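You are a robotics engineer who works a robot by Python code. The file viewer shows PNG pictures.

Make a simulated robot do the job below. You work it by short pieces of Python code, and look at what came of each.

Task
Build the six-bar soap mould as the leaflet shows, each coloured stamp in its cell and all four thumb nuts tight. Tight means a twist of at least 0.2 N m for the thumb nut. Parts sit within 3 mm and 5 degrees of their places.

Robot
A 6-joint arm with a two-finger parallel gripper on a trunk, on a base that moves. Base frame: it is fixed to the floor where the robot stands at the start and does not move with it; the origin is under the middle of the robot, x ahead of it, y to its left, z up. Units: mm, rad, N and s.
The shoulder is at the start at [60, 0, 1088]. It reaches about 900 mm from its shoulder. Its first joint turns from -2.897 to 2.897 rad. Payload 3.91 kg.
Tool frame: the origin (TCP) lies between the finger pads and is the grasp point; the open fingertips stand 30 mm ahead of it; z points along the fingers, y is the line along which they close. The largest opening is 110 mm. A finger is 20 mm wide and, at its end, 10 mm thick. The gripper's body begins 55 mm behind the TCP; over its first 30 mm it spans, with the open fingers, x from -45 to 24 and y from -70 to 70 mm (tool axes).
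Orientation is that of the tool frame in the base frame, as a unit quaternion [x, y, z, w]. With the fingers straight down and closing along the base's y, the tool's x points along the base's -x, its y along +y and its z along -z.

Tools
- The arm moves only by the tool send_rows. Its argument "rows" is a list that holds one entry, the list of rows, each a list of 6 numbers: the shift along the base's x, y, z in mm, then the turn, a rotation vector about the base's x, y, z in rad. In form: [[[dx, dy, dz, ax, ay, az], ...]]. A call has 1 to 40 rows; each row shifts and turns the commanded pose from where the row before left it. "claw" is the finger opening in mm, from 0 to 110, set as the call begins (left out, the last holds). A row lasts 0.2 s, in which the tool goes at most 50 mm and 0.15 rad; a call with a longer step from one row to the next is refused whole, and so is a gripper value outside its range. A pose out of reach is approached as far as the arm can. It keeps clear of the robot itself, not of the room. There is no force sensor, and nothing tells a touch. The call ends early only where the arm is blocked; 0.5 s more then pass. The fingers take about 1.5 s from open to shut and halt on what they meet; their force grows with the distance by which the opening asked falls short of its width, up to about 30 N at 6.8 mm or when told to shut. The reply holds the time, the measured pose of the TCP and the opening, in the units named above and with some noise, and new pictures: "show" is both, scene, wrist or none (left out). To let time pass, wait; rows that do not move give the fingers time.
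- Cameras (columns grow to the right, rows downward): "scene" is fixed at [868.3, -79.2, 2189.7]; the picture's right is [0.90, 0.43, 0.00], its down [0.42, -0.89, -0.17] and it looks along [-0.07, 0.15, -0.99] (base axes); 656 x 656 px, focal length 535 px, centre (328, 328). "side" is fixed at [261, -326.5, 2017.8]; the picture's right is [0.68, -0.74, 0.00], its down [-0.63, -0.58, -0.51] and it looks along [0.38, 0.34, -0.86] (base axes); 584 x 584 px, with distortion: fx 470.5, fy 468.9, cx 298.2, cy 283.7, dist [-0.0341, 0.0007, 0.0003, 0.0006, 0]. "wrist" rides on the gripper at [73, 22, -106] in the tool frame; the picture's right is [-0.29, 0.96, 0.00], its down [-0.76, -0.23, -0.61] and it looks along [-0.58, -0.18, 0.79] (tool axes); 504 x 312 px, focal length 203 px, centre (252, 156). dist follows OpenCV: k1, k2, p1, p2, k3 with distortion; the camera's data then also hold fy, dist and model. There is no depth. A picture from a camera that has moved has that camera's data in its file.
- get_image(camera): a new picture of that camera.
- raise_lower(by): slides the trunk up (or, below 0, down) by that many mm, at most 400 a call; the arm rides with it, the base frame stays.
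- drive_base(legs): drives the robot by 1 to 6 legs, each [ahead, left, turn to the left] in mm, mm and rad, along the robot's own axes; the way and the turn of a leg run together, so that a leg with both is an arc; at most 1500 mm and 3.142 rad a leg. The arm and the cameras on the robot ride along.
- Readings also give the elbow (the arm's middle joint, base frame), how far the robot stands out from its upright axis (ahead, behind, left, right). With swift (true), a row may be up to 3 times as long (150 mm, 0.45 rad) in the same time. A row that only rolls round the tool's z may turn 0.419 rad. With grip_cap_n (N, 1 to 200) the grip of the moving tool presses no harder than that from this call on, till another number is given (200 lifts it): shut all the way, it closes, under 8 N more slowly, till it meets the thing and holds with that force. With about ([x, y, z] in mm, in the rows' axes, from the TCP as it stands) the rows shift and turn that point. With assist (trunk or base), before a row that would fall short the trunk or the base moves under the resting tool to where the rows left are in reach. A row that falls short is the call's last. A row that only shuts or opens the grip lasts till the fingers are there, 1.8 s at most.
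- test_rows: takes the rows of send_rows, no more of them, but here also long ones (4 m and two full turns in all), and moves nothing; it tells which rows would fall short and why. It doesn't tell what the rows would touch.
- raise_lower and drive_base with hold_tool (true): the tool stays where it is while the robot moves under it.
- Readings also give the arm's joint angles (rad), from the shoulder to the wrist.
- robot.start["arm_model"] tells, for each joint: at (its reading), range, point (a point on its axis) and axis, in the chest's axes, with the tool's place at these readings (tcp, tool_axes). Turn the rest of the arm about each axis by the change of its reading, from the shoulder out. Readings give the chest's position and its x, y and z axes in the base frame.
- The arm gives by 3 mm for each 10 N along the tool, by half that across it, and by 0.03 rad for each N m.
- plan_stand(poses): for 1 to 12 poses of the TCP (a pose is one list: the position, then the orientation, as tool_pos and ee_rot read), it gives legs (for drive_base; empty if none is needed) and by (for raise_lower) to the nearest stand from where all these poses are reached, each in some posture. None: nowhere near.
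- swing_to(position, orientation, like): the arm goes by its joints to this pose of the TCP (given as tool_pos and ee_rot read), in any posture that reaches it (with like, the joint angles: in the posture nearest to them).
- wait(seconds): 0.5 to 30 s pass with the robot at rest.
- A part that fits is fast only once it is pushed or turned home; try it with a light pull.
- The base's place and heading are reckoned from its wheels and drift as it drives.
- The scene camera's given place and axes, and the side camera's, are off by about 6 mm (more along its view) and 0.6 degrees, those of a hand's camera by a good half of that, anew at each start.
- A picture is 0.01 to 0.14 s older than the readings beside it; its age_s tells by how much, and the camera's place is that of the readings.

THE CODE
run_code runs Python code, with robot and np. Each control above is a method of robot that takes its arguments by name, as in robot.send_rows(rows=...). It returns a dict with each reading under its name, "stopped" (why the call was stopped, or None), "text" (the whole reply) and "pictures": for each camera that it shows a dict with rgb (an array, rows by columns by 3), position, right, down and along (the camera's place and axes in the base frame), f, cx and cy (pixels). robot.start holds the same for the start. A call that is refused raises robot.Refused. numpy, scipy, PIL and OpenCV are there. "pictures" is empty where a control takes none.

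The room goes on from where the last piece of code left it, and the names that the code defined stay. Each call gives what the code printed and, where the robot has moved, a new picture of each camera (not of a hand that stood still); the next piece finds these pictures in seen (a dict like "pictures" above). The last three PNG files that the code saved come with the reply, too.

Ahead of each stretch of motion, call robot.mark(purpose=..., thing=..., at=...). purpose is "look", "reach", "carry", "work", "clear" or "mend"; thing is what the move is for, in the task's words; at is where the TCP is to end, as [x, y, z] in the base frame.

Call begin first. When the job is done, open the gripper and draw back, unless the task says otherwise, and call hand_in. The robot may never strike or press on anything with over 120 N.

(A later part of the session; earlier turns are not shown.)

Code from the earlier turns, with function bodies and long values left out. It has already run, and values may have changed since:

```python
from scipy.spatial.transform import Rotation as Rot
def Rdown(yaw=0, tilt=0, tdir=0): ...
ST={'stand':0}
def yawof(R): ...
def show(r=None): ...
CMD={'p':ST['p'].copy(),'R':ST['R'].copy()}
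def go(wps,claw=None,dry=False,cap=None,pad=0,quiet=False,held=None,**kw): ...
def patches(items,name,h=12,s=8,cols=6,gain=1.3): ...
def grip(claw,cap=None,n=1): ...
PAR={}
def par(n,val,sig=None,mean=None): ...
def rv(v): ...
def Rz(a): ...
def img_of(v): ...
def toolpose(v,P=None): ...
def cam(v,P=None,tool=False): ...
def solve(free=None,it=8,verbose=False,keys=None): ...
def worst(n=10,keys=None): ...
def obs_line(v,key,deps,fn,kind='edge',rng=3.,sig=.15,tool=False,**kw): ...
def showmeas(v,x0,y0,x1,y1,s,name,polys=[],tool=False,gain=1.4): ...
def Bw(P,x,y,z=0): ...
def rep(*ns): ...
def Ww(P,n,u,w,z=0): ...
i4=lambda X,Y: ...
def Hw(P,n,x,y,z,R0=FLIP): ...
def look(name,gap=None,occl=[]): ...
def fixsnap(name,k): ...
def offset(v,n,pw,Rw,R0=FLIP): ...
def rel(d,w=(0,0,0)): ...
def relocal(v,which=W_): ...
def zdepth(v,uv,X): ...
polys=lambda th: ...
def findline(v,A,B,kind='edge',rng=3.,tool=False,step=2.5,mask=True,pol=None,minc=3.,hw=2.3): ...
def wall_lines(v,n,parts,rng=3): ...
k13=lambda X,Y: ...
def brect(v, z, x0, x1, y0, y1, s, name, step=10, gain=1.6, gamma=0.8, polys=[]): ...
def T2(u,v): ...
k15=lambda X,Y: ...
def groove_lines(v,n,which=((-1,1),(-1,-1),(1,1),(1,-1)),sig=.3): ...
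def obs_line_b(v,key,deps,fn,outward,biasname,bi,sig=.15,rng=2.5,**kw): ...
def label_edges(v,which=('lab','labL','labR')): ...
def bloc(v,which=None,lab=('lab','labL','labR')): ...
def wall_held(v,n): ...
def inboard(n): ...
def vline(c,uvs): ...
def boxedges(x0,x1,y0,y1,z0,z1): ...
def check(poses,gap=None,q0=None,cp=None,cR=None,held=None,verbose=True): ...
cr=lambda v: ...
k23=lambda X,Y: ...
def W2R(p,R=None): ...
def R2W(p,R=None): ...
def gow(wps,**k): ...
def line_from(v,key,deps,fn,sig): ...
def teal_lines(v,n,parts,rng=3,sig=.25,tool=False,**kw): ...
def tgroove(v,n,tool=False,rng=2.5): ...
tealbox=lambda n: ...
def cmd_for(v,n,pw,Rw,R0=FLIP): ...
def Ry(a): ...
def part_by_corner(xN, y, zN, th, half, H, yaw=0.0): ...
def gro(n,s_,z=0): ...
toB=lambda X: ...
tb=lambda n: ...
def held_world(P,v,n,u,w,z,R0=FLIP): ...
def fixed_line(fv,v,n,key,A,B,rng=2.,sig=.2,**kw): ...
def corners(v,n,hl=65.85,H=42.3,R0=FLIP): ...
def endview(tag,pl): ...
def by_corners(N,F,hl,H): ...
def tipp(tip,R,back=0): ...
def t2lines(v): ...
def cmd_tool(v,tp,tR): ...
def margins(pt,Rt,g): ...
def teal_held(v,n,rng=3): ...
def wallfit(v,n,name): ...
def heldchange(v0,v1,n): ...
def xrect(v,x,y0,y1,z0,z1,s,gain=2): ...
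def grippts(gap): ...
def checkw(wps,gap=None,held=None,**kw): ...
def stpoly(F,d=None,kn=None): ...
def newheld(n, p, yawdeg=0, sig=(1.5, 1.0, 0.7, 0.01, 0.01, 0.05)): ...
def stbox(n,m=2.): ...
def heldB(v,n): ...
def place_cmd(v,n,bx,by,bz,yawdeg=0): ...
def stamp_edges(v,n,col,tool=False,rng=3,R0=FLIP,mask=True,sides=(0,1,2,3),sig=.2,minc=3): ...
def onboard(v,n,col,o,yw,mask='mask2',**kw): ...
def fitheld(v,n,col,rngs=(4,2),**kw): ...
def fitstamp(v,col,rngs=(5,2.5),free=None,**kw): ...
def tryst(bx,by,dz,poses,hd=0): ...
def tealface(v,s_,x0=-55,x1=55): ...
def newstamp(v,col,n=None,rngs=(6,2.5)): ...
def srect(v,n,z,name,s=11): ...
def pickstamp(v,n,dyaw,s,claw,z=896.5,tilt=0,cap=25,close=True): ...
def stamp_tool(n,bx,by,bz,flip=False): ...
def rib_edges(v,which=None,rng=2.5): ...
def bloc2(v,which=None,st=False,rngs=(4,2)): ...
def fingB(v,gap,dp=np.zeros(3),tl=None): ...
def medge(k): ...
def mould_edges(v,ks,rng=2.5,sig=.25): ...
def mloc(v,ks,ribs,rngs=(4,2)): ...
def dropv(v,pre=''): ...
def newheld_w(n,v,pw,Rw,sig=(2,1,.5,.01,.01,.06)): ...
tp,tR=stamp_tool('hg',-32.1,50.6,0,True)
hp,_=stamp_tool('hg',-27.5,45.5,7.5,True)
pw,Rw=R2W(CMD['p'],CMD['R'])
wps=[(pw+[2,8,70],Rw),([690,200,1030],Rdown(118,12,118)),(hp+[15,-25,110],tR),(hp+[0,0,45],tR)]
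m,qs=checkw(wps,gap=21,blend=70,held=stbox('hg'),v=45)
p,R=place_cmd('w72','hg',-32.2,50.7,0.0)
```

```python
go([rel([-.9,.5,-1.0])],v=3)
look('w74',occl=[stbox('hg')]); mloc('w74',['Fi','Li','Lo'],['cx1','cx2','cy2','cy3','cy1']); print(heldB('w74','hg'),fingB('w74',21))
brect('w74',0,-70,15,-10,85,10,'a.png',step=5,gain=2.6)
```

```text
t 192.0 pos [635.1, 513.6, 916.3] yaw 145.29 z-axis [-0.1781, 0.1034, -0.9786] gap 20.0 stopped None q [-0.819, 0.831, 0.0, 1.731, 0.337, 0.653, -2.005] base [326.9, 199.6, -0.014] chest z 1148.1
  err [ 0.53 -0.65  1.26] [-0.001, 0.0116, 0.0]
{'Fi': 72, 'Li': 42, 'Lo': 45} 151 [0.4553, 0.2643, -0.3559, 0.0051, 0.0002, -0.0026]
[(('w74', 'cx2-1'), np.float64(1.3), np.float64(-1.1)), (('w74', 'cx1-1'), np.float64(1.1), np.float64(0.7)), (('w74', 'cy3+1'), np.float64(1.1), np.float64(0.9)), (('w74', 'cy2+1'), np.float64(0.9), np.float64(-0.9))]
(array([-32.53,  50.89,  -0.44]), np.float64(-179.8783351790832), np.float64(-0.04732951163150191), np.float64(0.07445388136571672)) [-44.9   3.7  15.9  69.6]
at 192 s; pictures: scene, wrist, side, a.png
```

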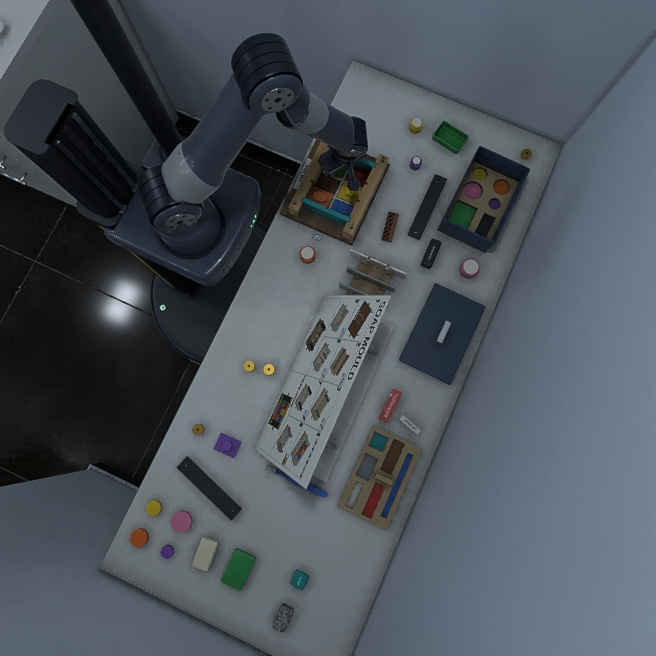

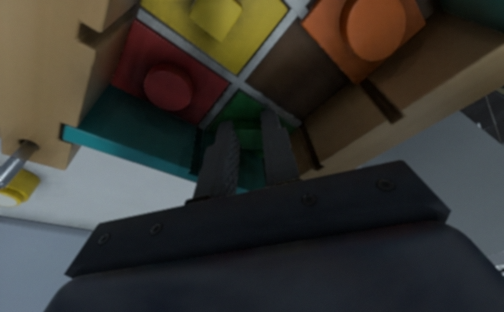

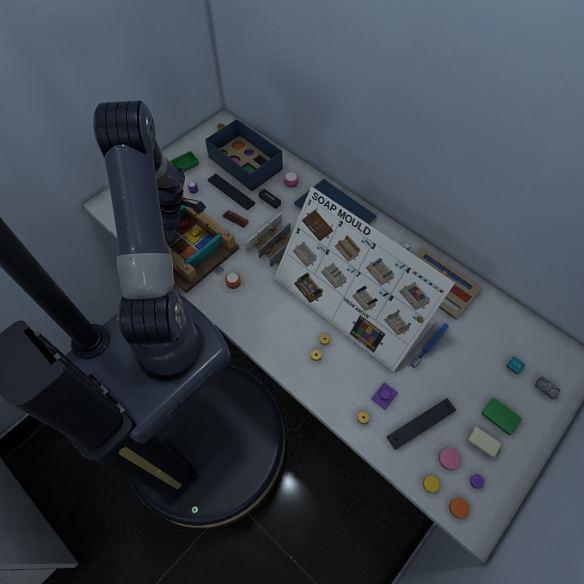

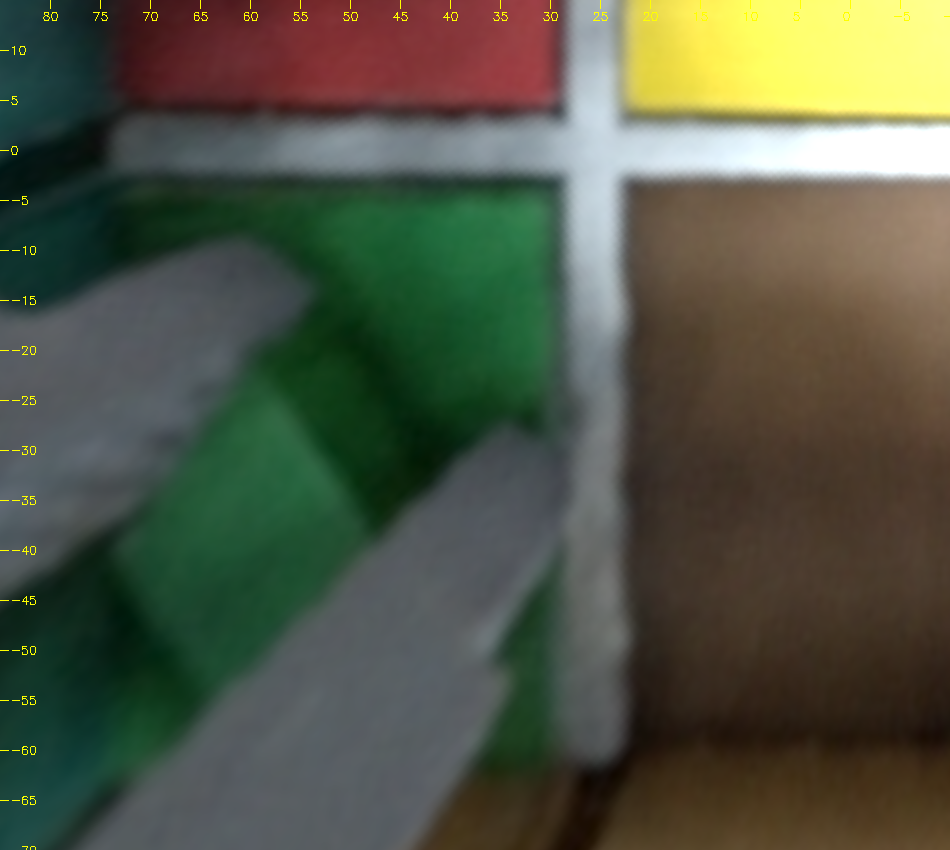

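```python
rep('zl','bth','rib','table','board','sdim')
par('kn',[9.,0.],[.5,.3]); par('kB',[32.4,-.1,11.7,-.007],[2,2,5,.05]); par('kT',[PAR['yellow'][0],PAR['yellow'][1],872.6,PAR['yellow'][3]],[2,2,5,.05])
def knob_edges(v,n):
    F=(lambda P,u,w:Bw(P,*(P['kB'][:3]+Rz(P['kB'][3])@np.array([u,w,0.])))) if n=='kB' else (lambda P,u,w:Ww(P,'kT',u,w,0))
    out=[]
    for i,(k,s_) in enumerate(((0,1),(0,-1),(1,1),(1,-1))):
        def fn(P,k=k,s_=s_):
            d=P['kn'][0]; return (F(P,s_*d,-7),F(P,s_*d,7)) if k==0 else (F(P,-7,s_*d),F(P,7,s_*d))
        A,B=fn(PAR); c=cam(v); U=c.proj(np.array([A,B,(A+B)/2,F(PAR,0,0)])); d=U[1]-U[0]; sg=np.sign(np.array([-d[1],d[0]])@(U[3]-U[2]))
        out.append(obs_line(v,'kn%d'%i,[n,'kn'],fn,'edge',2.5,.25,pol=sg*np.array([.4,.4,.2]),minc=2,step=1.2))
    return out
VB=['w48','w52','w53','w54','w55','w67','w68','w72','w73','w74','w61','w64']
for it in range(2):
    o={v:knob_edges(v,'kB') for v in VB}; o.update({v:knob_edges(v,'kT') for v in('w44','w45')}); solve(free=['kB','kT','kn'])
print(o); rep('kB','kT','kn'); worst(8,lambda k:str(k[1]).startswith('kn'))
for v in VB: print(v,np.round(toB(cam(v).p),0),end='; ')
patches([(v,img_of(v),cam(v).proj(Bw(PAR,*PAR['kB'][:3])),*[cam(v).proj(Bw(PAR,*(PAR['kB'][:3]+[a*9,b*9,0]))) for a in(1,-1) for b in(1,-1)]) for v in VB],'a.png',h=28,s=5,cols=4,gain=1.6)
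```

```text
zl [0.2121, -0.4928] sd [0.086, 0.079]
bth [14.0] sd 0
rib [2.2801, 0.3258, 0.4387] sd [0.022, 0.067, 0.025]
table [861.1006] sd [0.663]
board [650.3865, 468.0805, 879.0897, 0.0091] sd [0.174, 0.172, 0.422, 0.001]
sdim [27.7968, 21.2322, 1.7636, 11.7, -0.0054] sd [0.086, 0.077, 0.165, 1.0, 0.044]
{'w48': [5, 10, 10, 9], 'w52': [14, 15, 12, 13], 'w53': [18, 19, 15, 16], 'w54': [19, 20, 16, 16], 'w55': [13, 13, 12, 12], 'w67': [0, 2, 7, 0], 'w68': [0, 0, 6, 0], 'w72': [15, 24, 25, 12], 'w73': [11, 25, 26, 6], 'w74': [9, 26, 27, 4], 'w61': [8, 0, 4, 6], 'w64': [0, 5, 2, 0], 'w44': [12, 12, 12, 11], 'w45': [15, 16, 13, 9]}
kB [32.5991, -0.2312, 11.4222, 0.0008] sd [0.023, 0.024, 0.07, 0.003]
kT [980.9294, 774.9871, 874.7958, 0.8113] sd [0.226, 0.13, 0.482, 0.01]
kn [9.0048, 0.0] sd [0.015, 0.3]
[(('w74', 'kn0'), np.float64(3.0), np.float64(-0.4)), (('w73', 'kn0'), np.float64(2.1), np.float64(0.4)), (('w72', 'kn0'), np.float64(1.7), np.float64(0.3)), (('w45', 'kn2'), np.float64(1.6), np.float64(-1.0)), (('w64', 'kn2'), np.float64(1.6), np.float64(1.6)), (('w48', 'kn0'), np.float64(1.5), np.float64(-1.4)), (('w68', 'kn2'), np.float64(1.2), np.float64(1.2)), (('w44', 'kn2'), np.float64(0.9), np.float64(0.9))]
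w48 [-54.  22. 226.]; w52 [-31.  -9. 189.]; w53 [-33.  -6. 141.]; w54 [-29.  -3. 136.]; w55 [-30.  -8. 206.]; w67 [-107.  -19.  233.]; w68 [-109.  -18.  234.]; w72 [ 45. -29. 128.]; w73 [ 45. -27. 124.]; w74 [ 43. -26. 122.]; w61 [   9. -120.  222.]; w64 [-101.  -15.  140.];
at 192 s; pictures: a.png
```

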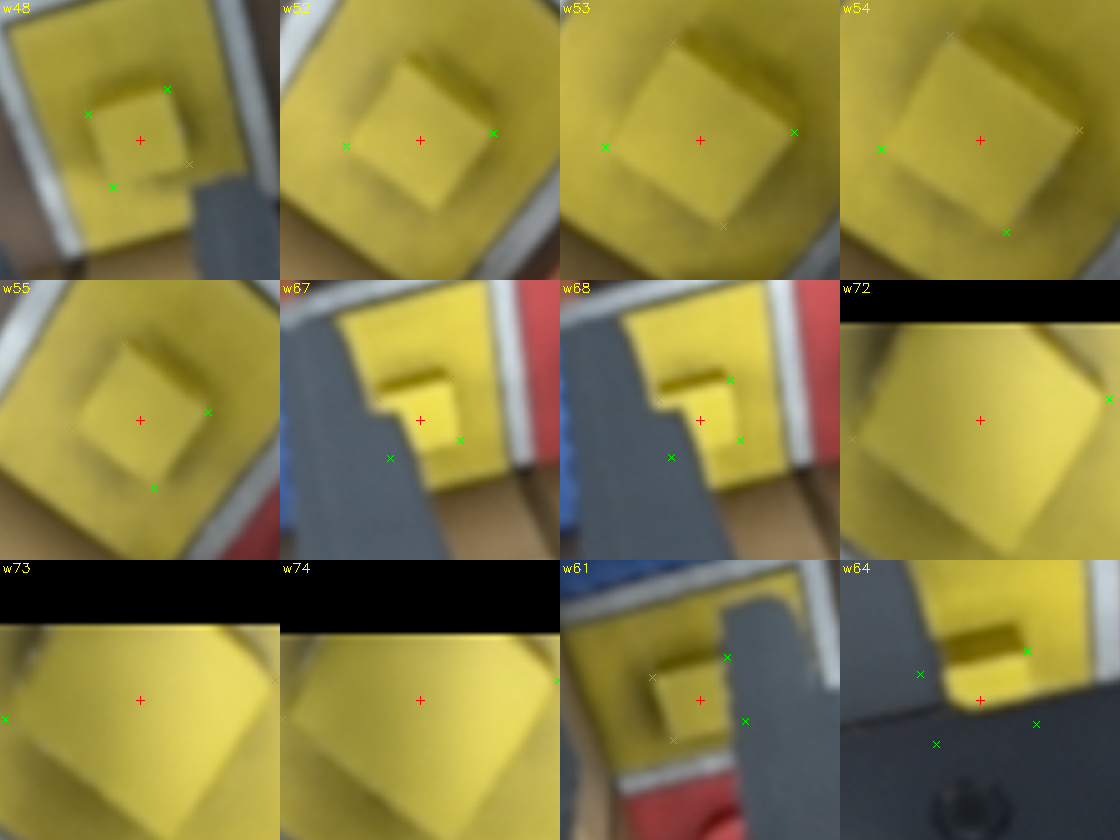

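```python
for v in VB+['w44','w45']: dropv(v,'kn')
pw,Rw=R2W(CMD['p'],CMD['R']); zt=Rw[:,2]
robot.mark(purpose='clear',thing='green stamp',at=[float(x) for x in W2R(pw-zt*90)])
grip(24.5)
gow([(pw-zt*14,Rw),(pw-zt*90,Rw)],v=30,blend=6,vend=20)
look('w75'); mloc('w75',['Fi','Li','Lo'],['cx1','cx2','cy2','cy3','cy1']); onboard('w75','gB','green',[-32.4,50.8],0); onboard('w75','oB','orange',[-32.4,-42.8],0)
brect('w75',0,-70,70,-85,80,6,'b.png',step=5,gain=2.)
c=PAR['purple']; yw=np.degrees(c[3])+90; g=c[:3].copy(); g[2]=897
pw,Rw=R2W(CMD['p'],CMD['R'])
wps=[(pw+[15,-60,25],Rdown(135,8,135)),([690,100,1030],Rdown(110)),(g+[0,20,95],Rdown(yw)),(g+[0,0,53],Rdown(yw))]
m,qs=checkw(wps,gap=36,blend=80,v=45)
if m[:,1:3].min()>35 and np.abs(qs[:,6]).max()<2.95:
    robot.mark(purpose='reach',thing='purple stamp',at=[float(x) for x in W2R(g)])
    gow(wps,claw=36,blend=80,v=45)
    look('w76'); n=newstamp('w76','purple'); srect('w76',n,11.7,'a.png')
```

```text
t 192.8 pos [634.9, 513.4, 915.3] yaw 145.29 z-axis [-0.1781, 0.1034, -0.9786] gap 24.4 stopped None q [-0.82, 0.831, 0.0, 1.735, 0.339, 0.649, -2.007] base [326.8, 199.7, -0.014] chest z 1148.1
t 194.3 pos [648.0, 503.6, 1003.7] yaw 145.14 z-axis [-0.1781, 0.1037, -0.9785] gap 24.4 stopped None q [-0.778, 0.625, 0.0, 1.716, 0.262, 0.873, -1.946] base [326.8, 199.6, -0.014] chest z 1148.1
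  err [-1.58 -1.25  0.42] [-0.0012, 0.0119, -0.0025]
{'Fi': 43, 'Li': 38, 'Lo': 37} 141 [-0.7653, 1.7201, -3.1829, -0.0002, 0.0029, -0.0022]
[(('w75', 'mFi2'), np.float64(3.7), np.float64(3.6)), (('w75', 'mLo0'), np.float64(2.9), np.float64(-2.9)), (('w75', 'cy2+1'), np.float64(2.5), np.float64(-2.5)), (('w75', 'mLi0'), np.float64(2.0), np.float64(-2.0))]
gB [22, 14, 12, 29] board xy [-31.95  50.22] deg 0.54 bias -0.26
oB [6, 16, 33, 7] board xy [-33.68 -42.03] deg 0.89 bias 0.34
n 21 ikerr 0.0 arm-leaf 115 grip-leaf 66 back 396 left 300 zmin 919.3 
 q min [-0.76  0.34  0.    1.29  0.    0.76 -2.59] 
 q max [ 0.98  0.95  0.    2.06  0.24  0.93 -1.87] end [ 0.98  0.95  0.    1.29  0.    0.91 -2.59]
t 199.5 pos [673.6, -240.4, 950.5] yaw 91.78 z-axis [-0.0072, 0.007, -0.9999] gap 36.5 stopped None q [0.979, 0.941, 0.0, 1.29, -0.002, 0.92, -2.592] base [326.8, 199.6, -0.014] chest z 1148.3
  err [-1.45 -0.4   0.5 ] [0.007, 0.0072, 0.0041]
purpleP [24, 21, 25, 36] [ 681.19 -242.64  861.1 ] deg 2.22 bias 0.12 shift [-0.19 -0.3 ]
at 200 s; pictures: scene, wrist, side, b.png, a.png
```

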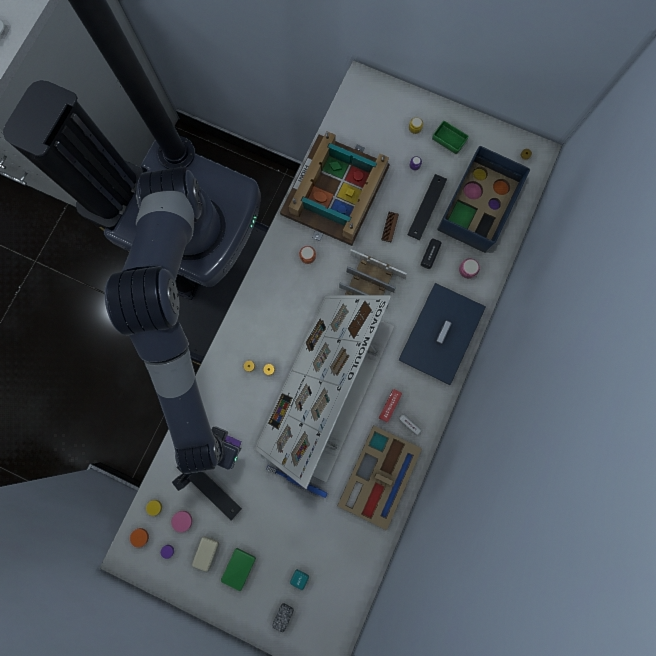

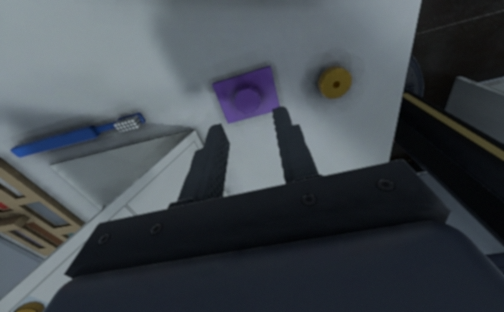

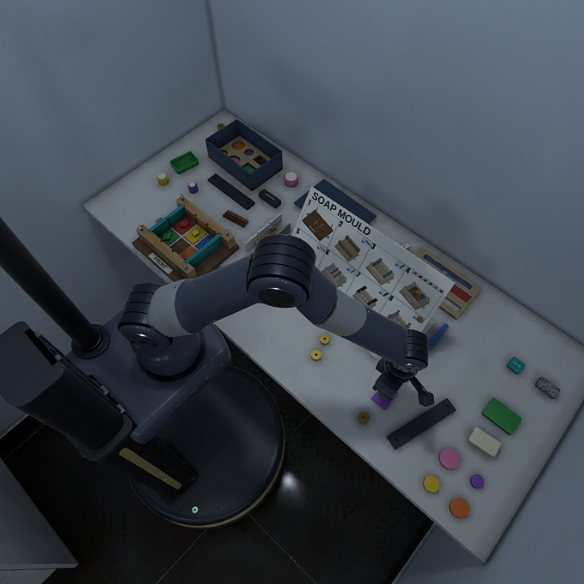

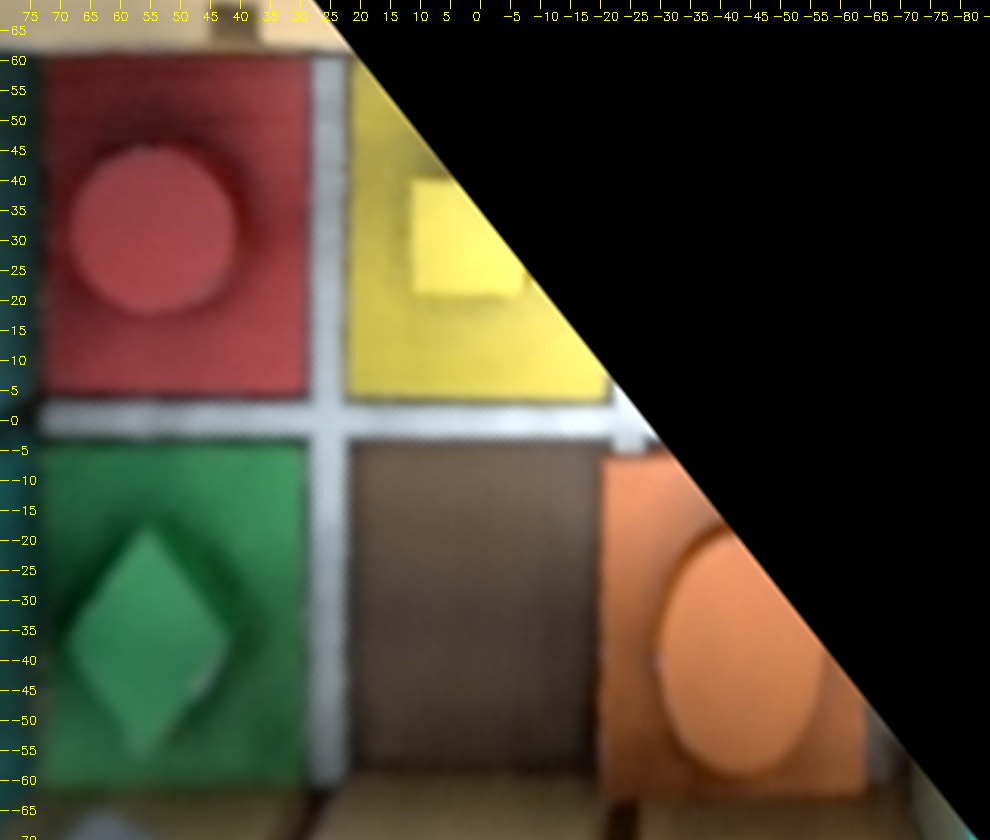

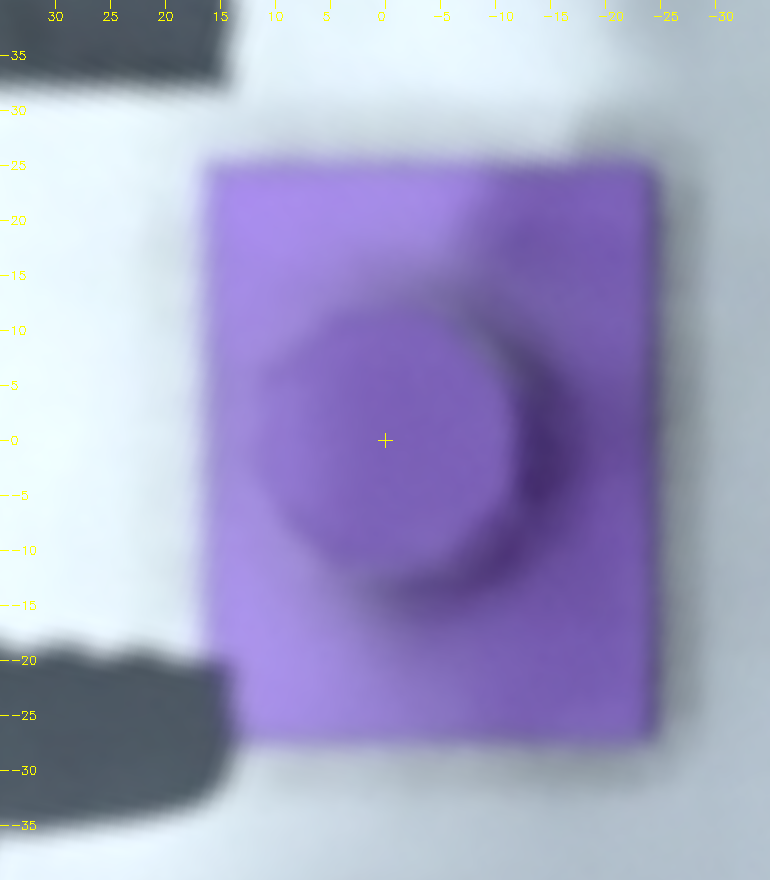

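```python
pickstamp('w76','purpleP',90,0,34,z=896.3)
look('w77'); print(toolpose('w77')[0]); newheld('hp',[0,0,35.3],-90,sig=(2,1,.5,.01,.01,.06)); fitheld('w77','hp','purple')
showmeas('w77',170,40,330,180,6,'a.png',stpoly(lambda u,w,z:Hw(PAR,'hp',u,w,z)),tool=True)
```

```text
cmd [ 676.57 -240.53  895.51] 91.20285681907522
t 200.7 pos [676.5, -239.4, 897.6] yaw 91.13 z-axis [-0.0086, 0.0112, -0.9999] gap 34.3 stopped None q [0.976, 1.051, 0.0, 1.278, -0.002, 0.824, -2.58] base [326.8, 199.6, -0.014] chest z 1148.3
  err [-0.07  1.13  1.69] [0.0112, 0.0086, -0.0012]
t 201.7 pos [676.8, -239.6, 898.1] yaw 91.13 z-axis [-0.01, 0.0098, -0.9999] gap 23.1 stopped None q [0.974, 1.051, 0.0, 1.274, -0.005, 0.829, -2.576] base [326.8, 199.6, -0.014] chest z 1148.3
[ 681.46 -241.78  896.7 ]
held [10, 20, 12, 47] [ 1.34  0.19 35.05] [ 0.88  0.54 89.73] bias 0.02
at 202 s; pictures: scene, wrist, side, a.png
```

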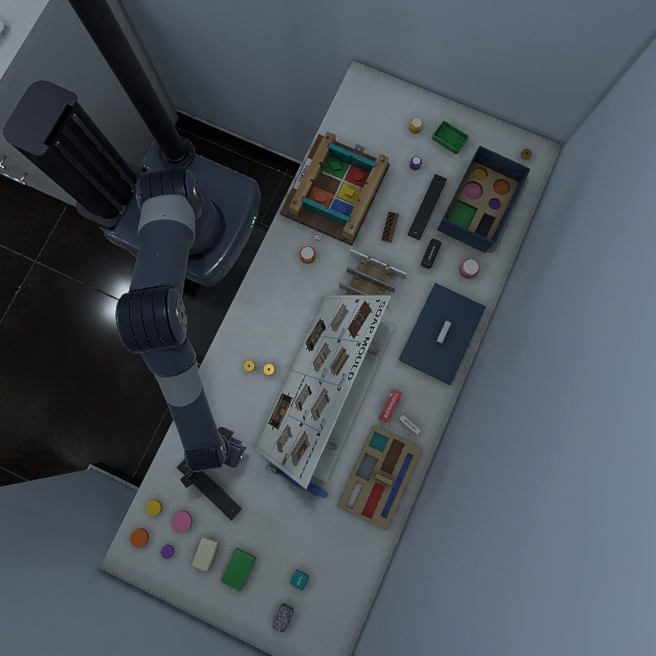

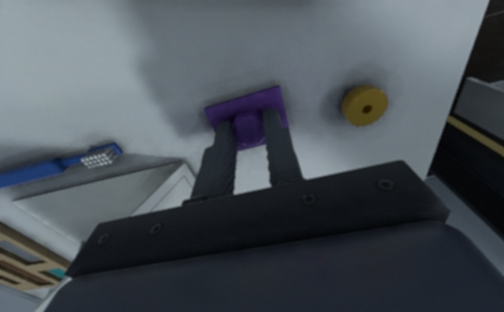

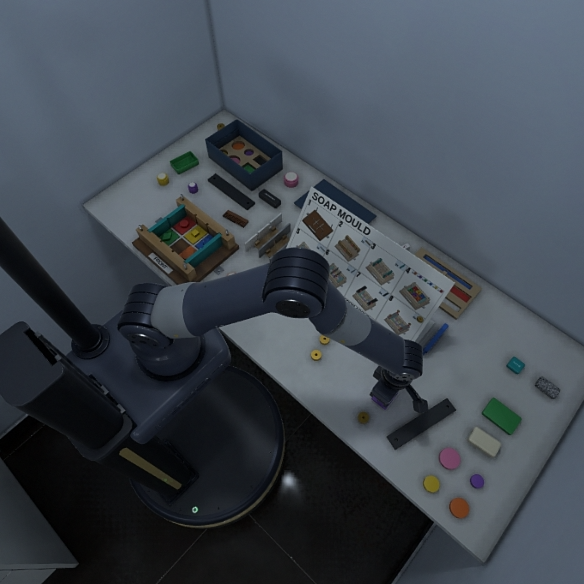

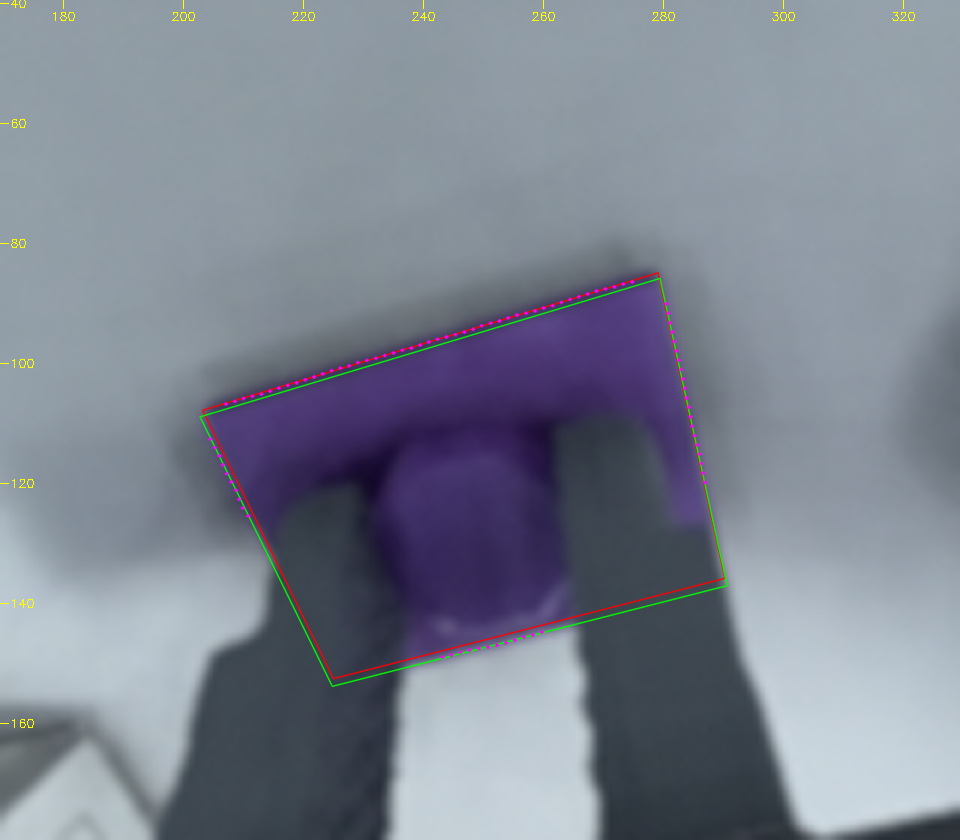

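```python
tp,tR=stamp_tool('hp',-32.1,0,0); yw=yawof(tR); print(tp,yw)
hp,_=stamp_tool('hp',-26.5,0,7.5); hp=hp-np.array([-.3,-.5,0])
pw,Rw=R2W(CMD['p'],CMD['R']); Rh=rv([-.003,-.006,0])@Rdown(yw)
wps=[(pw+[0,5,70],Rw),([690,120,1030],Rdown(yw)),(hp+[10,-30,115],Rh),(hp+[0,0,50],Rh),(hp,Rh)]
m,qs=checkw(wps,gap=24,blend=60,held=stbox('hp'),v=45)
if m[:,1:3].min()>35 and np.abs(qs[:,6]).max()<2.95:
    robot.mark(purpose='carry',thing='purple stamp',at=[float(x) for x in W2R(tp)])
    gow(wps[:-1],blend=60,v=45,vend=16,quiet=True); show(); print(ST['p']-CMD['p'])
    if np.abs(ST['p']-CMD['p'])[:2].max()<2.8: gow(wps[-1:],v=20)
    look('w78',occl=[stbox('hp')])
    mloc('w78',['Fi','Bi','Ri','Ro'],['cx4','cy1','cx2','cx1']); print(heldB('w78','hp'),fingB('w78',24))
    showmeas('w78',0,0,504,220,3,'a.png',[[Bw(PAR,-60,s_*25.5),Bw(PAR,60,s_*25.5)] for s_ in(1,-1)]+[[Bw(PAR,0,-73),Bw(PAR,0,73)]]+stpoly(lambda u,w,z:held_world(PAR,'w78','hp',u,w,z)))
```

```text
[618.61 468.58 914.16] 90.2560401994047
n 23 ikerr 0.0 arm-leaf 94 grip-leaf 41 back 400 left 328 zmin 873.3 
 q min [-0.87  0.3   0.    1.29 -0.02  0.51 -2.58] 
 q max [ 0.97  1.02  0.    2.1  -0.    0.88 -0.69] end [-0.87  0.75  0.    1.88 -0.02  0.51 -0.69]
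t 206.9 pos [629.1, 470.8, 972.2] yaw 89.68 z-axis [0.0, 0.0028, -1.0] gap 23.1 stopped None q [-0.866, 0.609, 0.0, 1.883, 0.002, 0.644, -0.716] base [326.8, 199.7, -0.014] chest z 1147.9
[ 0.91 -1.4   0.54]
t 208.2 pos [627.8, 472.0, 920.3] yaw 89.68 z-axis [0.0, 0.0028, -1.0] gap 23.1 stopped None q [-0.866, 0.75, 0.0, 1.888, 0.003, 0.497, -0.716] base [326.8, 199.6, -0.014] chest z 1147.9
  err [-0.39 -0.2  -1.36] [0.0059, 0.0059, 0.004]
{'Fi': 39, 'Bi': 53, 'Ri': 69, 'Ro': 17} 116 [-1.1603, -1.1625, 0.9378, 0.0062, 0.0064, 0.0107]
[(('w78', 'mRo1'), np.float64(3.3), np.float64(3.3)), (('w78', 'cx2-1'), np.float64(2.9), np.float64(-2.8)), (('w78', 'cy1-1'), np.float64(1.6), np.float64(1.6)), (('w78', 'mFi1'), np.float64(1.3), np.float64(-0.8))]
(array([-28.1 ,  -0.59,   6.12]), np.float64(0.8575182033677331), np.float64(-0.016593462419306045), np.float64(-0.32617036383723785)) [-54.4  -1.1 -10.   10.9]
at 208 s; pictures: scene, wrist, side, a.png
```

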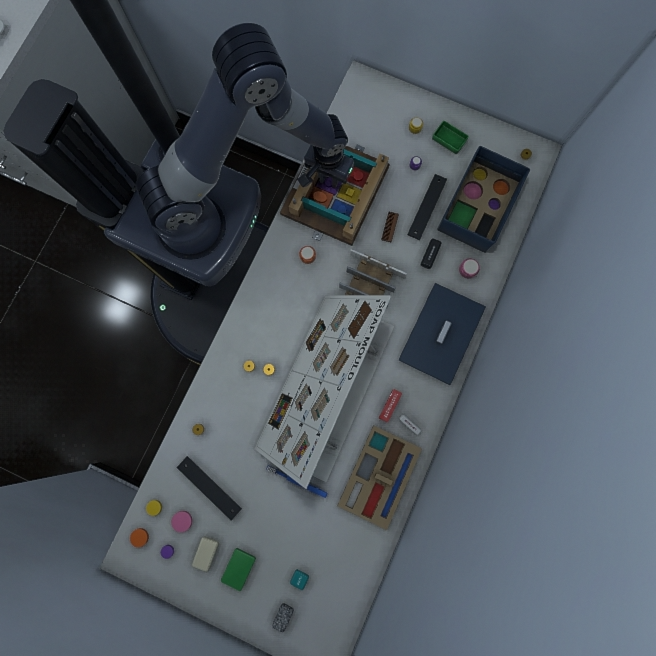

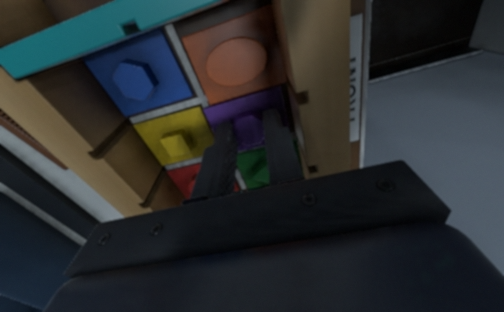

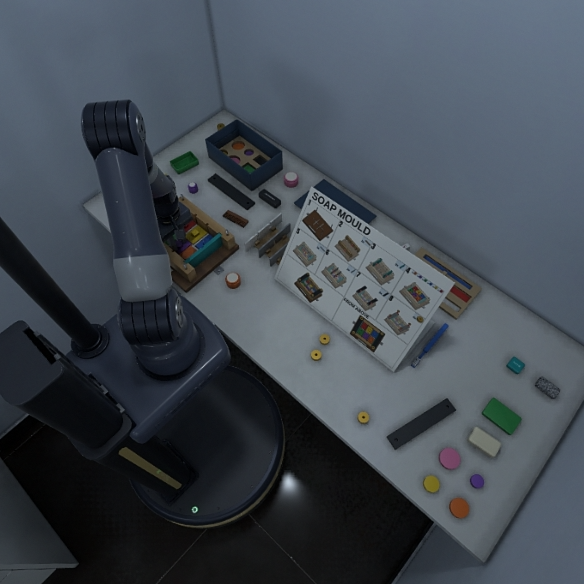

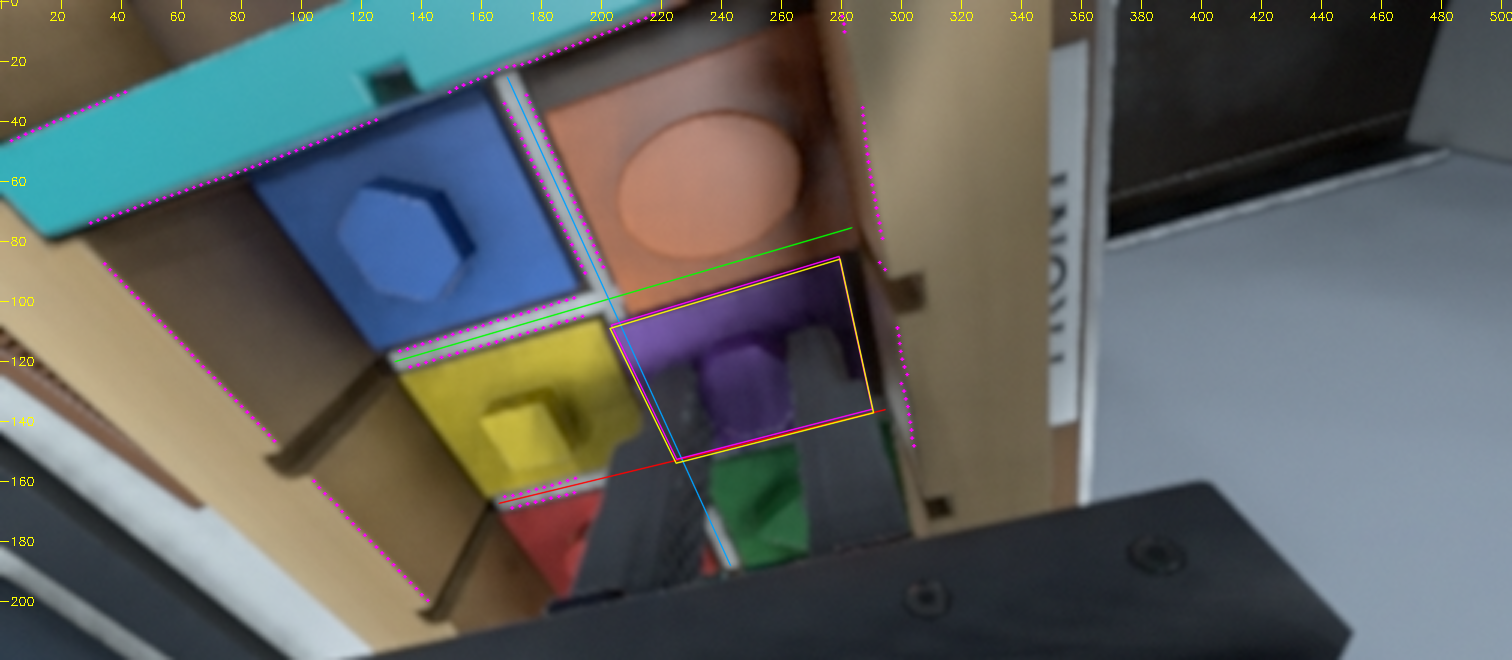

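```python
dropv('w78','mRo'); dropv('w78','cx2'); solve(free=['dv_w78']); rep('dv_w78'); worst(5,lambda k:k[0]=='w78'); print(heldB('w78','hp'))
onboard('w78','oB','orange',[-32.6,-42.6],0,sides=(0,3),mask='mask'); onboard('w78','bB','blue',[32.8,-52],0,sides=(1,2),mask='mask')
brect('w78',1.,-70,70,-80,30,7,'a.png',step=5,gain=2.)
```

```text
dv_w78 [-1.0813, -1.205, 1.2825, 0.0093, 0.0058, 0.0068] sd [0.058, 0.043, 0.15, 0.001, 0.002, 0.001]
[(('w78', 'cy1-1'), np.float64(1.5), np.float64(1.5)), (('w78', 'mFi1'), np.float64(1.3), np.float64(-0.7)), (('w78', 'cx4+1'), np.float64(1.2), np.float64(1.2)), (('w78', 'mFi0'), np.float64(1.2), np.float64(-0.8)), (('w78', 'mRi1'), np.float64(0.6), np.float64(-0.2))]
(array([-28.  ,  -0.53,   6.46]), np.float64(0.6327509793077625), np.float64(0.020192356950898493), np.float64(-0.15056001872885288))
oB [39, 0] board xy [-31.45 -42.6 ] deg -0.19 bias 0.01
bB [42, 41] board xy [ 33.17 -51.7 ] deg 0.07 bias -0.00
at 208 s; pictures: a.png
```

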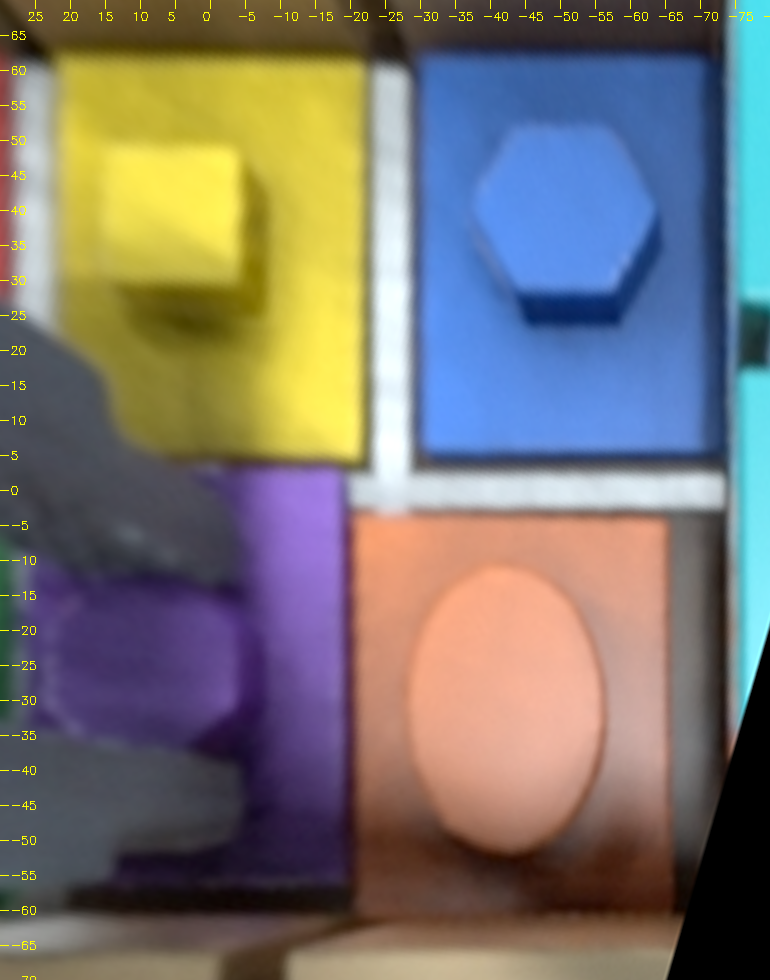

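```python
p,R=place_cmd('w78','hp',-28.5,-17.0,7.0); print(p-CMD['p'])
robot.mark(purpose='work',thing='orange stamp',at=[float(x) for x in p])
go([(p,R)],v=4)
look('w79',occl=[stbox('hp')]); mloc('w79',['Fi','Bi','Ri'],['cx4','cy1']); print(heldB('w79','hp'),fingB('w79',24))
onboard('w79','oB','orange',[-32.4,-51],0,sides=(0,3),mask='mask')
brect('w79',1.,-70,70,-80,30,7,'a.png',step=5,gain=2.)
```

```text
[ -0.57 -16.48   0.54]
t 209.4 pos [627.1, 455.1, 921.1] yaw 88.70 z-axis [0.0, 0.0028, -1.0] gap 23.1 stopped None q [-0.836, 0.73, 0.0, 1.929, 0.003, 0.482, -0.728] base [326.8, 199.6, -0.014] chest z 1147.9
  err [-0.52 -0.62 -1.1 ] [0.006, 0.0059, -0.002]
{'Fi': 38, 'Bi': 43, 'Ri': 80} 75 [-0.3186, -0.2679, -0.893, 0.0002, 0.0042, 0.0009]
[(('w79', 'mFi1'), np.float64(2.0), np.float64(-0.3)), (('w79', 'cy1-1'), np.float64(1.5), np.float64(1.5)), (('w79', 'cx4-1'), np.float64(1.2), np.float64(-1.2)), (('w79', 'mFi0'), np.float64(1.1), np.float64(-0.8))]
(array([-28.04, -16.33,   7.75]), np.float64(-0.6163428763633693), np.float64(0.08145151073658226), np.float64(-0.7763900338770067)) [-54.4  -1.1 -25.5  -4.7]
oB [30, 0] board xy [-31.87 -51.  ] deg -0.37 bias 0.00
at 209 s; pictures: scene, wrist, side, a.png
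```

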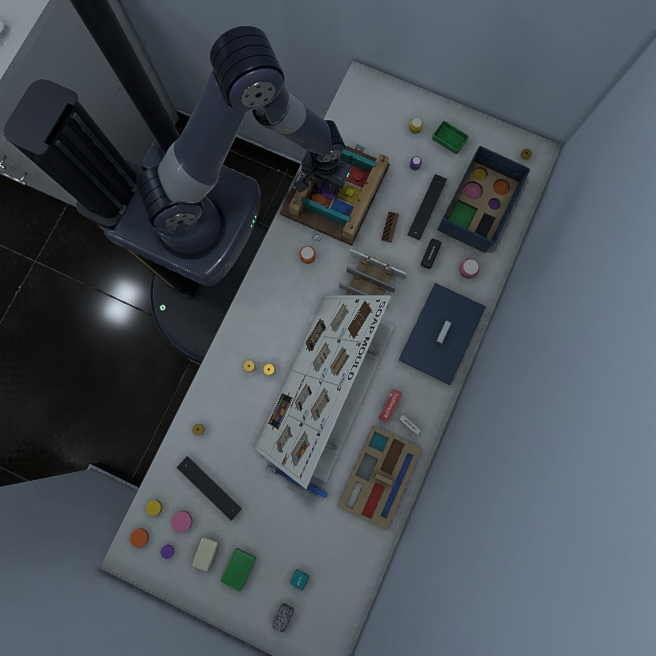

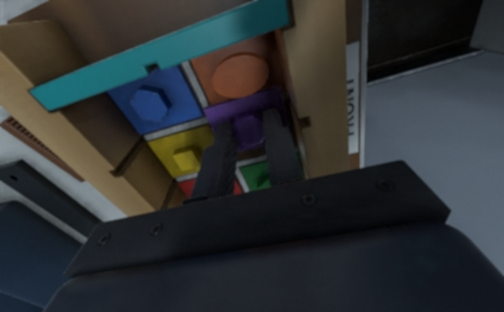

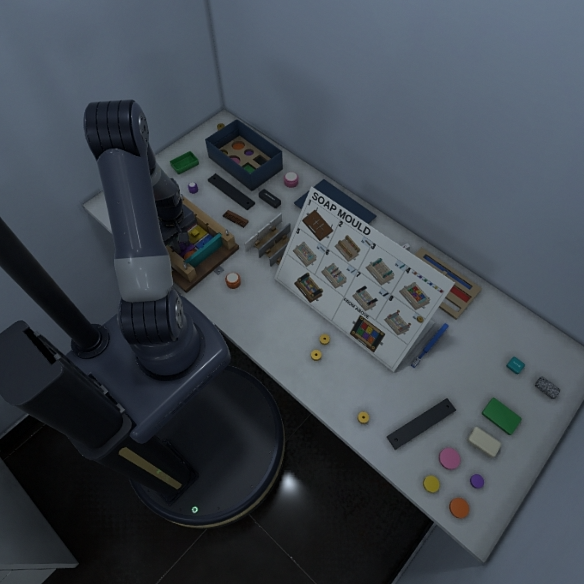

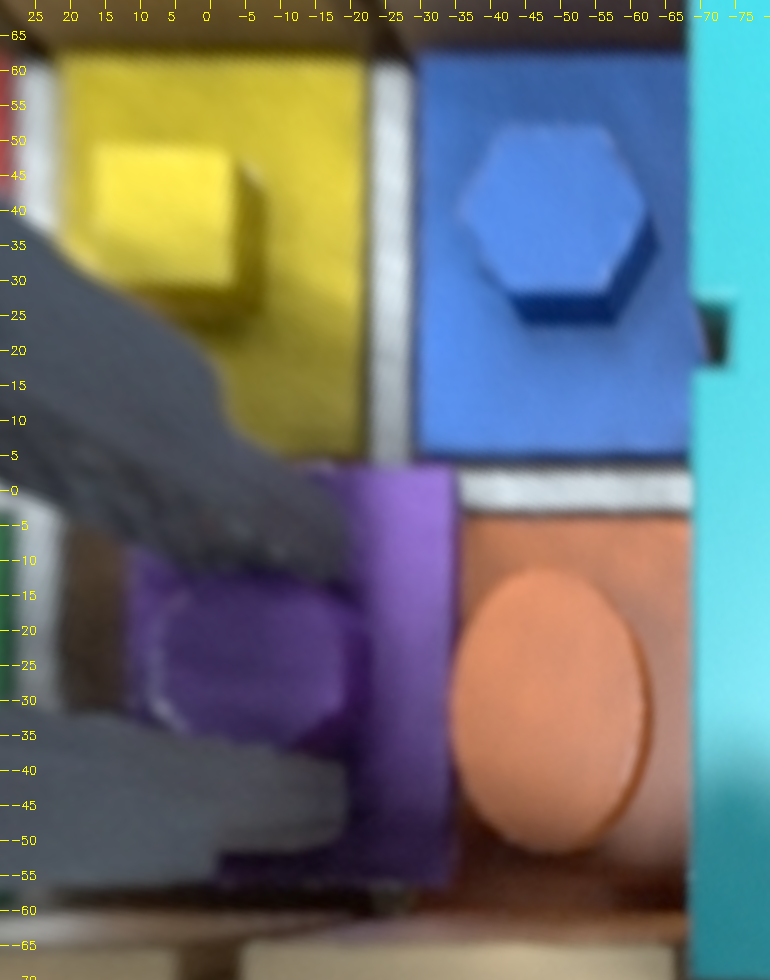

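```python
go([rel([0,-1.0,0])],v=3,quiet=True)
look('w80',occl=[stbox('hp')]); mloc('w80',['Fi','Bi','Ri'],['cx4','cy1']); print(heldB('w80','hp'))
p,R=place_cmd('w80','hp',-31.0,0.3,4.0); print(p-CMD['p'])
robot.mark(purpose='carry',thing='purple stamp',at=[float(x) for x in p-[1,0,4]])
go([(CMD['p']+[0,10,0],R),(p,R)],v=8,blend=4)
look('w81',occl=[stbox('hp')]); mloc('w81',['Fi','Bi','Ri'],['cx4','cy1']); print(heldB('w81','hp'),fingB('w81',24))
onboard('w81','oB','orange',[-32.4,-51.5],0,sides=(0,2),mask='mask')
brect('w81',1.,-70,70,-80,30,7,'a.png',step=5,gain=2.)
```

```text
{'Fi': 36, 'Bi': 40, 'Ri': 79} 74 [0.3395, -0.1892, 0.7603, 0.0001, 0.0023, 0.0018]
[(('w80', 'mFi1'), np.float64(2.5), np.float64(-0.8)), (('w80', 'cy1-1'), np.float64(1.5), np.float64(1.5)), (('w80', 'cx4-1'), np.float64(1.3), np.float64(-1.2)), (('w80', 'mFi0'), np.float64(1.1), np.float64(-0.6))]
(array([-27.85, -17.53,   8.02]), np.float64(-0.6068748382514249), np.float64(0.06959441686264953), np.float64(-0.8088867963359051))
[-3.07 17.85 -4.02]
t 210.9 pos [623.9, 472.2, 919.3] yaw 89.19 z-axis [0.0, 0.0, -1.0] gap 23.1 stopped None q [-0.874, 0.75, 0.0, 1.892, 0.0, 0.497, -0.696] base [326.8, 199.6, -0.014] chest z 1147.9
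  err [-0.65 -0.38  1.12] [0.0031, 0.0059, -0.0041]
{'Fi': 14, 'Bi': 54, 'Ri': 40} 96 [-0.4528, -0.1939, -0.3568, 0.0005, 0.0035, -0.0065]
[(('w81', 'mFi0'), np.float64(3.6), np.float64(-1.4)), (('w81', 'mRi1'), np.float64(1.8), np.float64(-1.2)), (('w81', 'mRi0'), np.float64(1.6), np.float64(0.5)), (('w81', 'mFi1'), np.float64(1.4), np.float64(-0.9))]
(array([-30.64,   0.7 ,   5.03]), np.float64(-0.5609685622554984), np.float64(0.04003586457721041), np.float64(-0.8538981011392893)) [-57.   -3.7  -8.4  12.4]
oB [42, 47] board xy [-31.88 -50.28] deg -0.62 bias -0.01
at 211 s; pictures: scene, wrist, side, a.png
```

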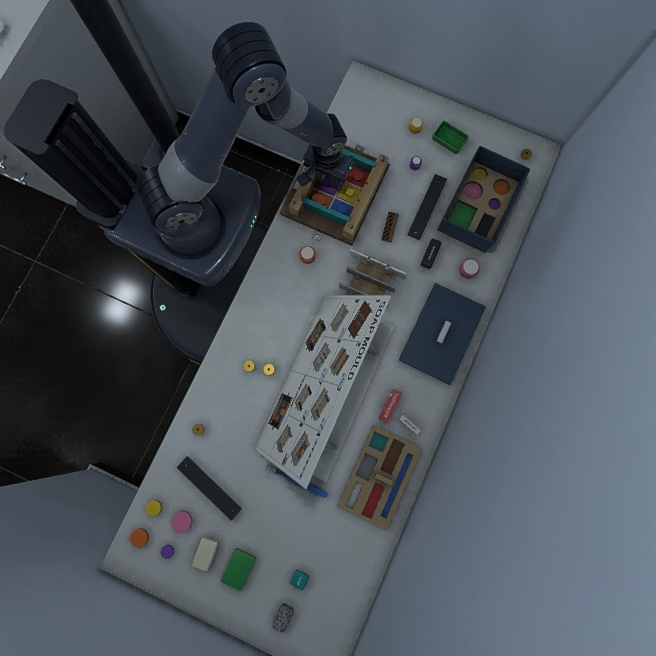

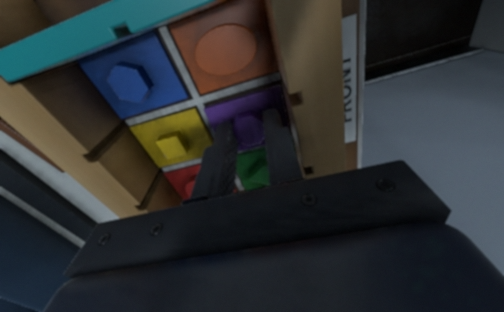

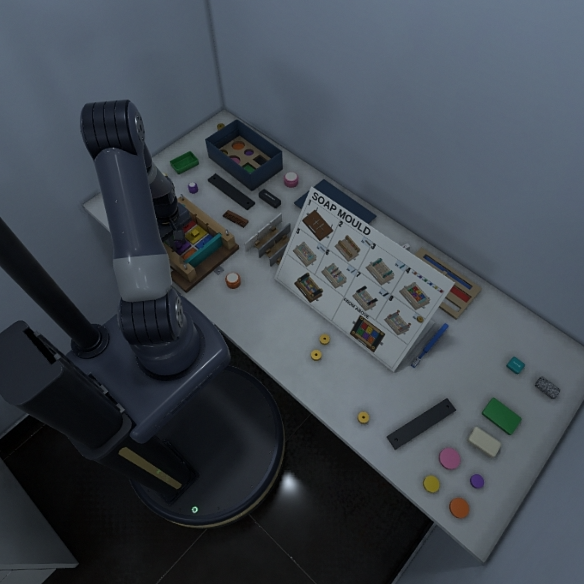

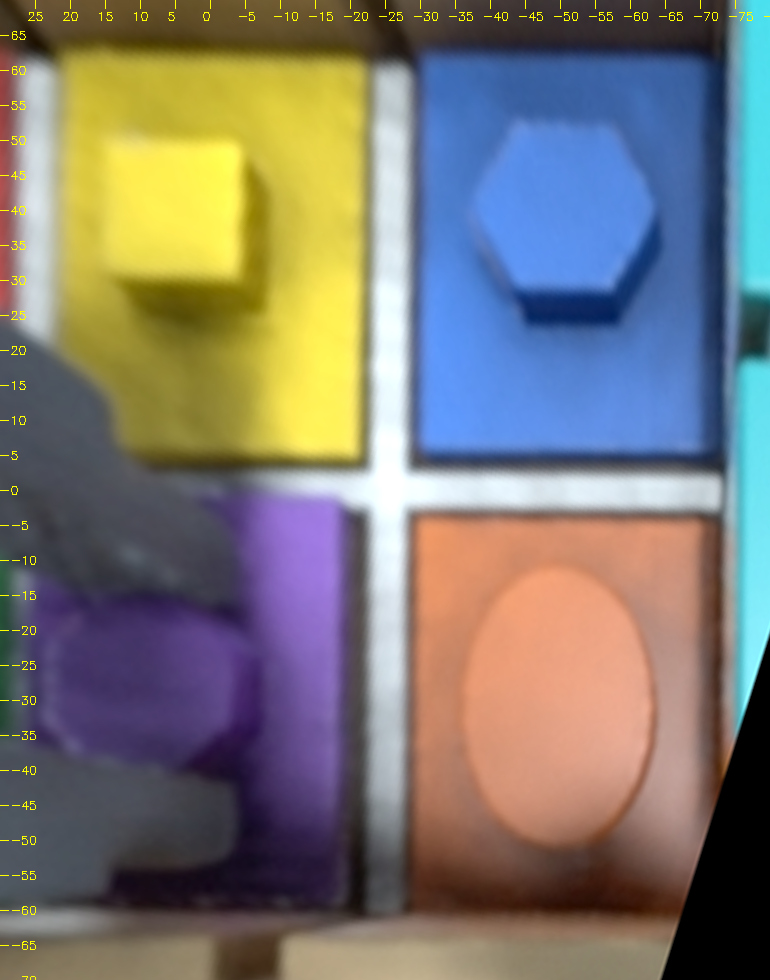

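```python
dropv('w81','mFi'); solve(free=['dv_w81']); fitheld('w81','hp','purple',sides=(0,3)); print(heldB('w81','hp'))
p,R=place_cmd('w81','hp',-32.1,0.,-0.3); print(p-CMD['p'],yawof(R)-yawof(CMD['R']))
go([(p+[0,0,3.2],R),(p,R)],v=3,blend=1)
look('w82',occl=[stbox('hp')]); mloc('w82',['Bi','Ri'],['cx4','cy1','cx3','cx2']); print(heldB('w82','hp'),fingB('w82',24))
brect('w82',1.,-70,70,-80,30,7,'a.png',step=5,gain=2.)
```

```text
held [10, 41] [ 1.34  0.18 35.08] [ 0.87  0.4  89.81] bias 0.12
(array([-30.91,   0.62,   5.12]), np.float64(-0.6090327498502857), np.float64(0.318415365772997), np.float64(-0.8884444133117584))
[-1.2  -0.61 -5.42] 0.6090327498502717
t 211.5 pos [623.2, 470.8, 914.4] yaw 89.68 z-axis [-0.0014, -0.0014, -1.0] gap 23.1 stopped None q [-0.873, 0.763, 0.0, 1.89, 0.005, 0.487, -0.71] base [326.9, 199.6, -0.014] chest z 1148.1
  err [-0.14 -1.17  1.64] [0.0016, 0.0074, -0.0062]
{'Bi': 55, 'Ri': 74} 145 [-1.6943, -0.8479, 0.0326, 0.0046, 0.0056, 0.0067]
[(('w82', 'cx2-1'), np.float64(2.6), np.float64(-2.6)), (('w82', 'cx4+1'), np.float64(1.3), np.float64(1.3)), (('w82', 'mRi1'), np.float64(0.7), np.float64(-0.1)), (('w82', 'cy1+1'), np.float64(0.6), np.float64(-0.6))]
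(array([-32.12,  -0.65,   2.03]), np.float64(0.5941833535196874), np.float64(-0.12192760946318452), np.float64(-0.4623632195433358)) [-58.3  -5.   -9.8  10.8]
at 212 s; pictures: scene, wrist, side, a.png
```

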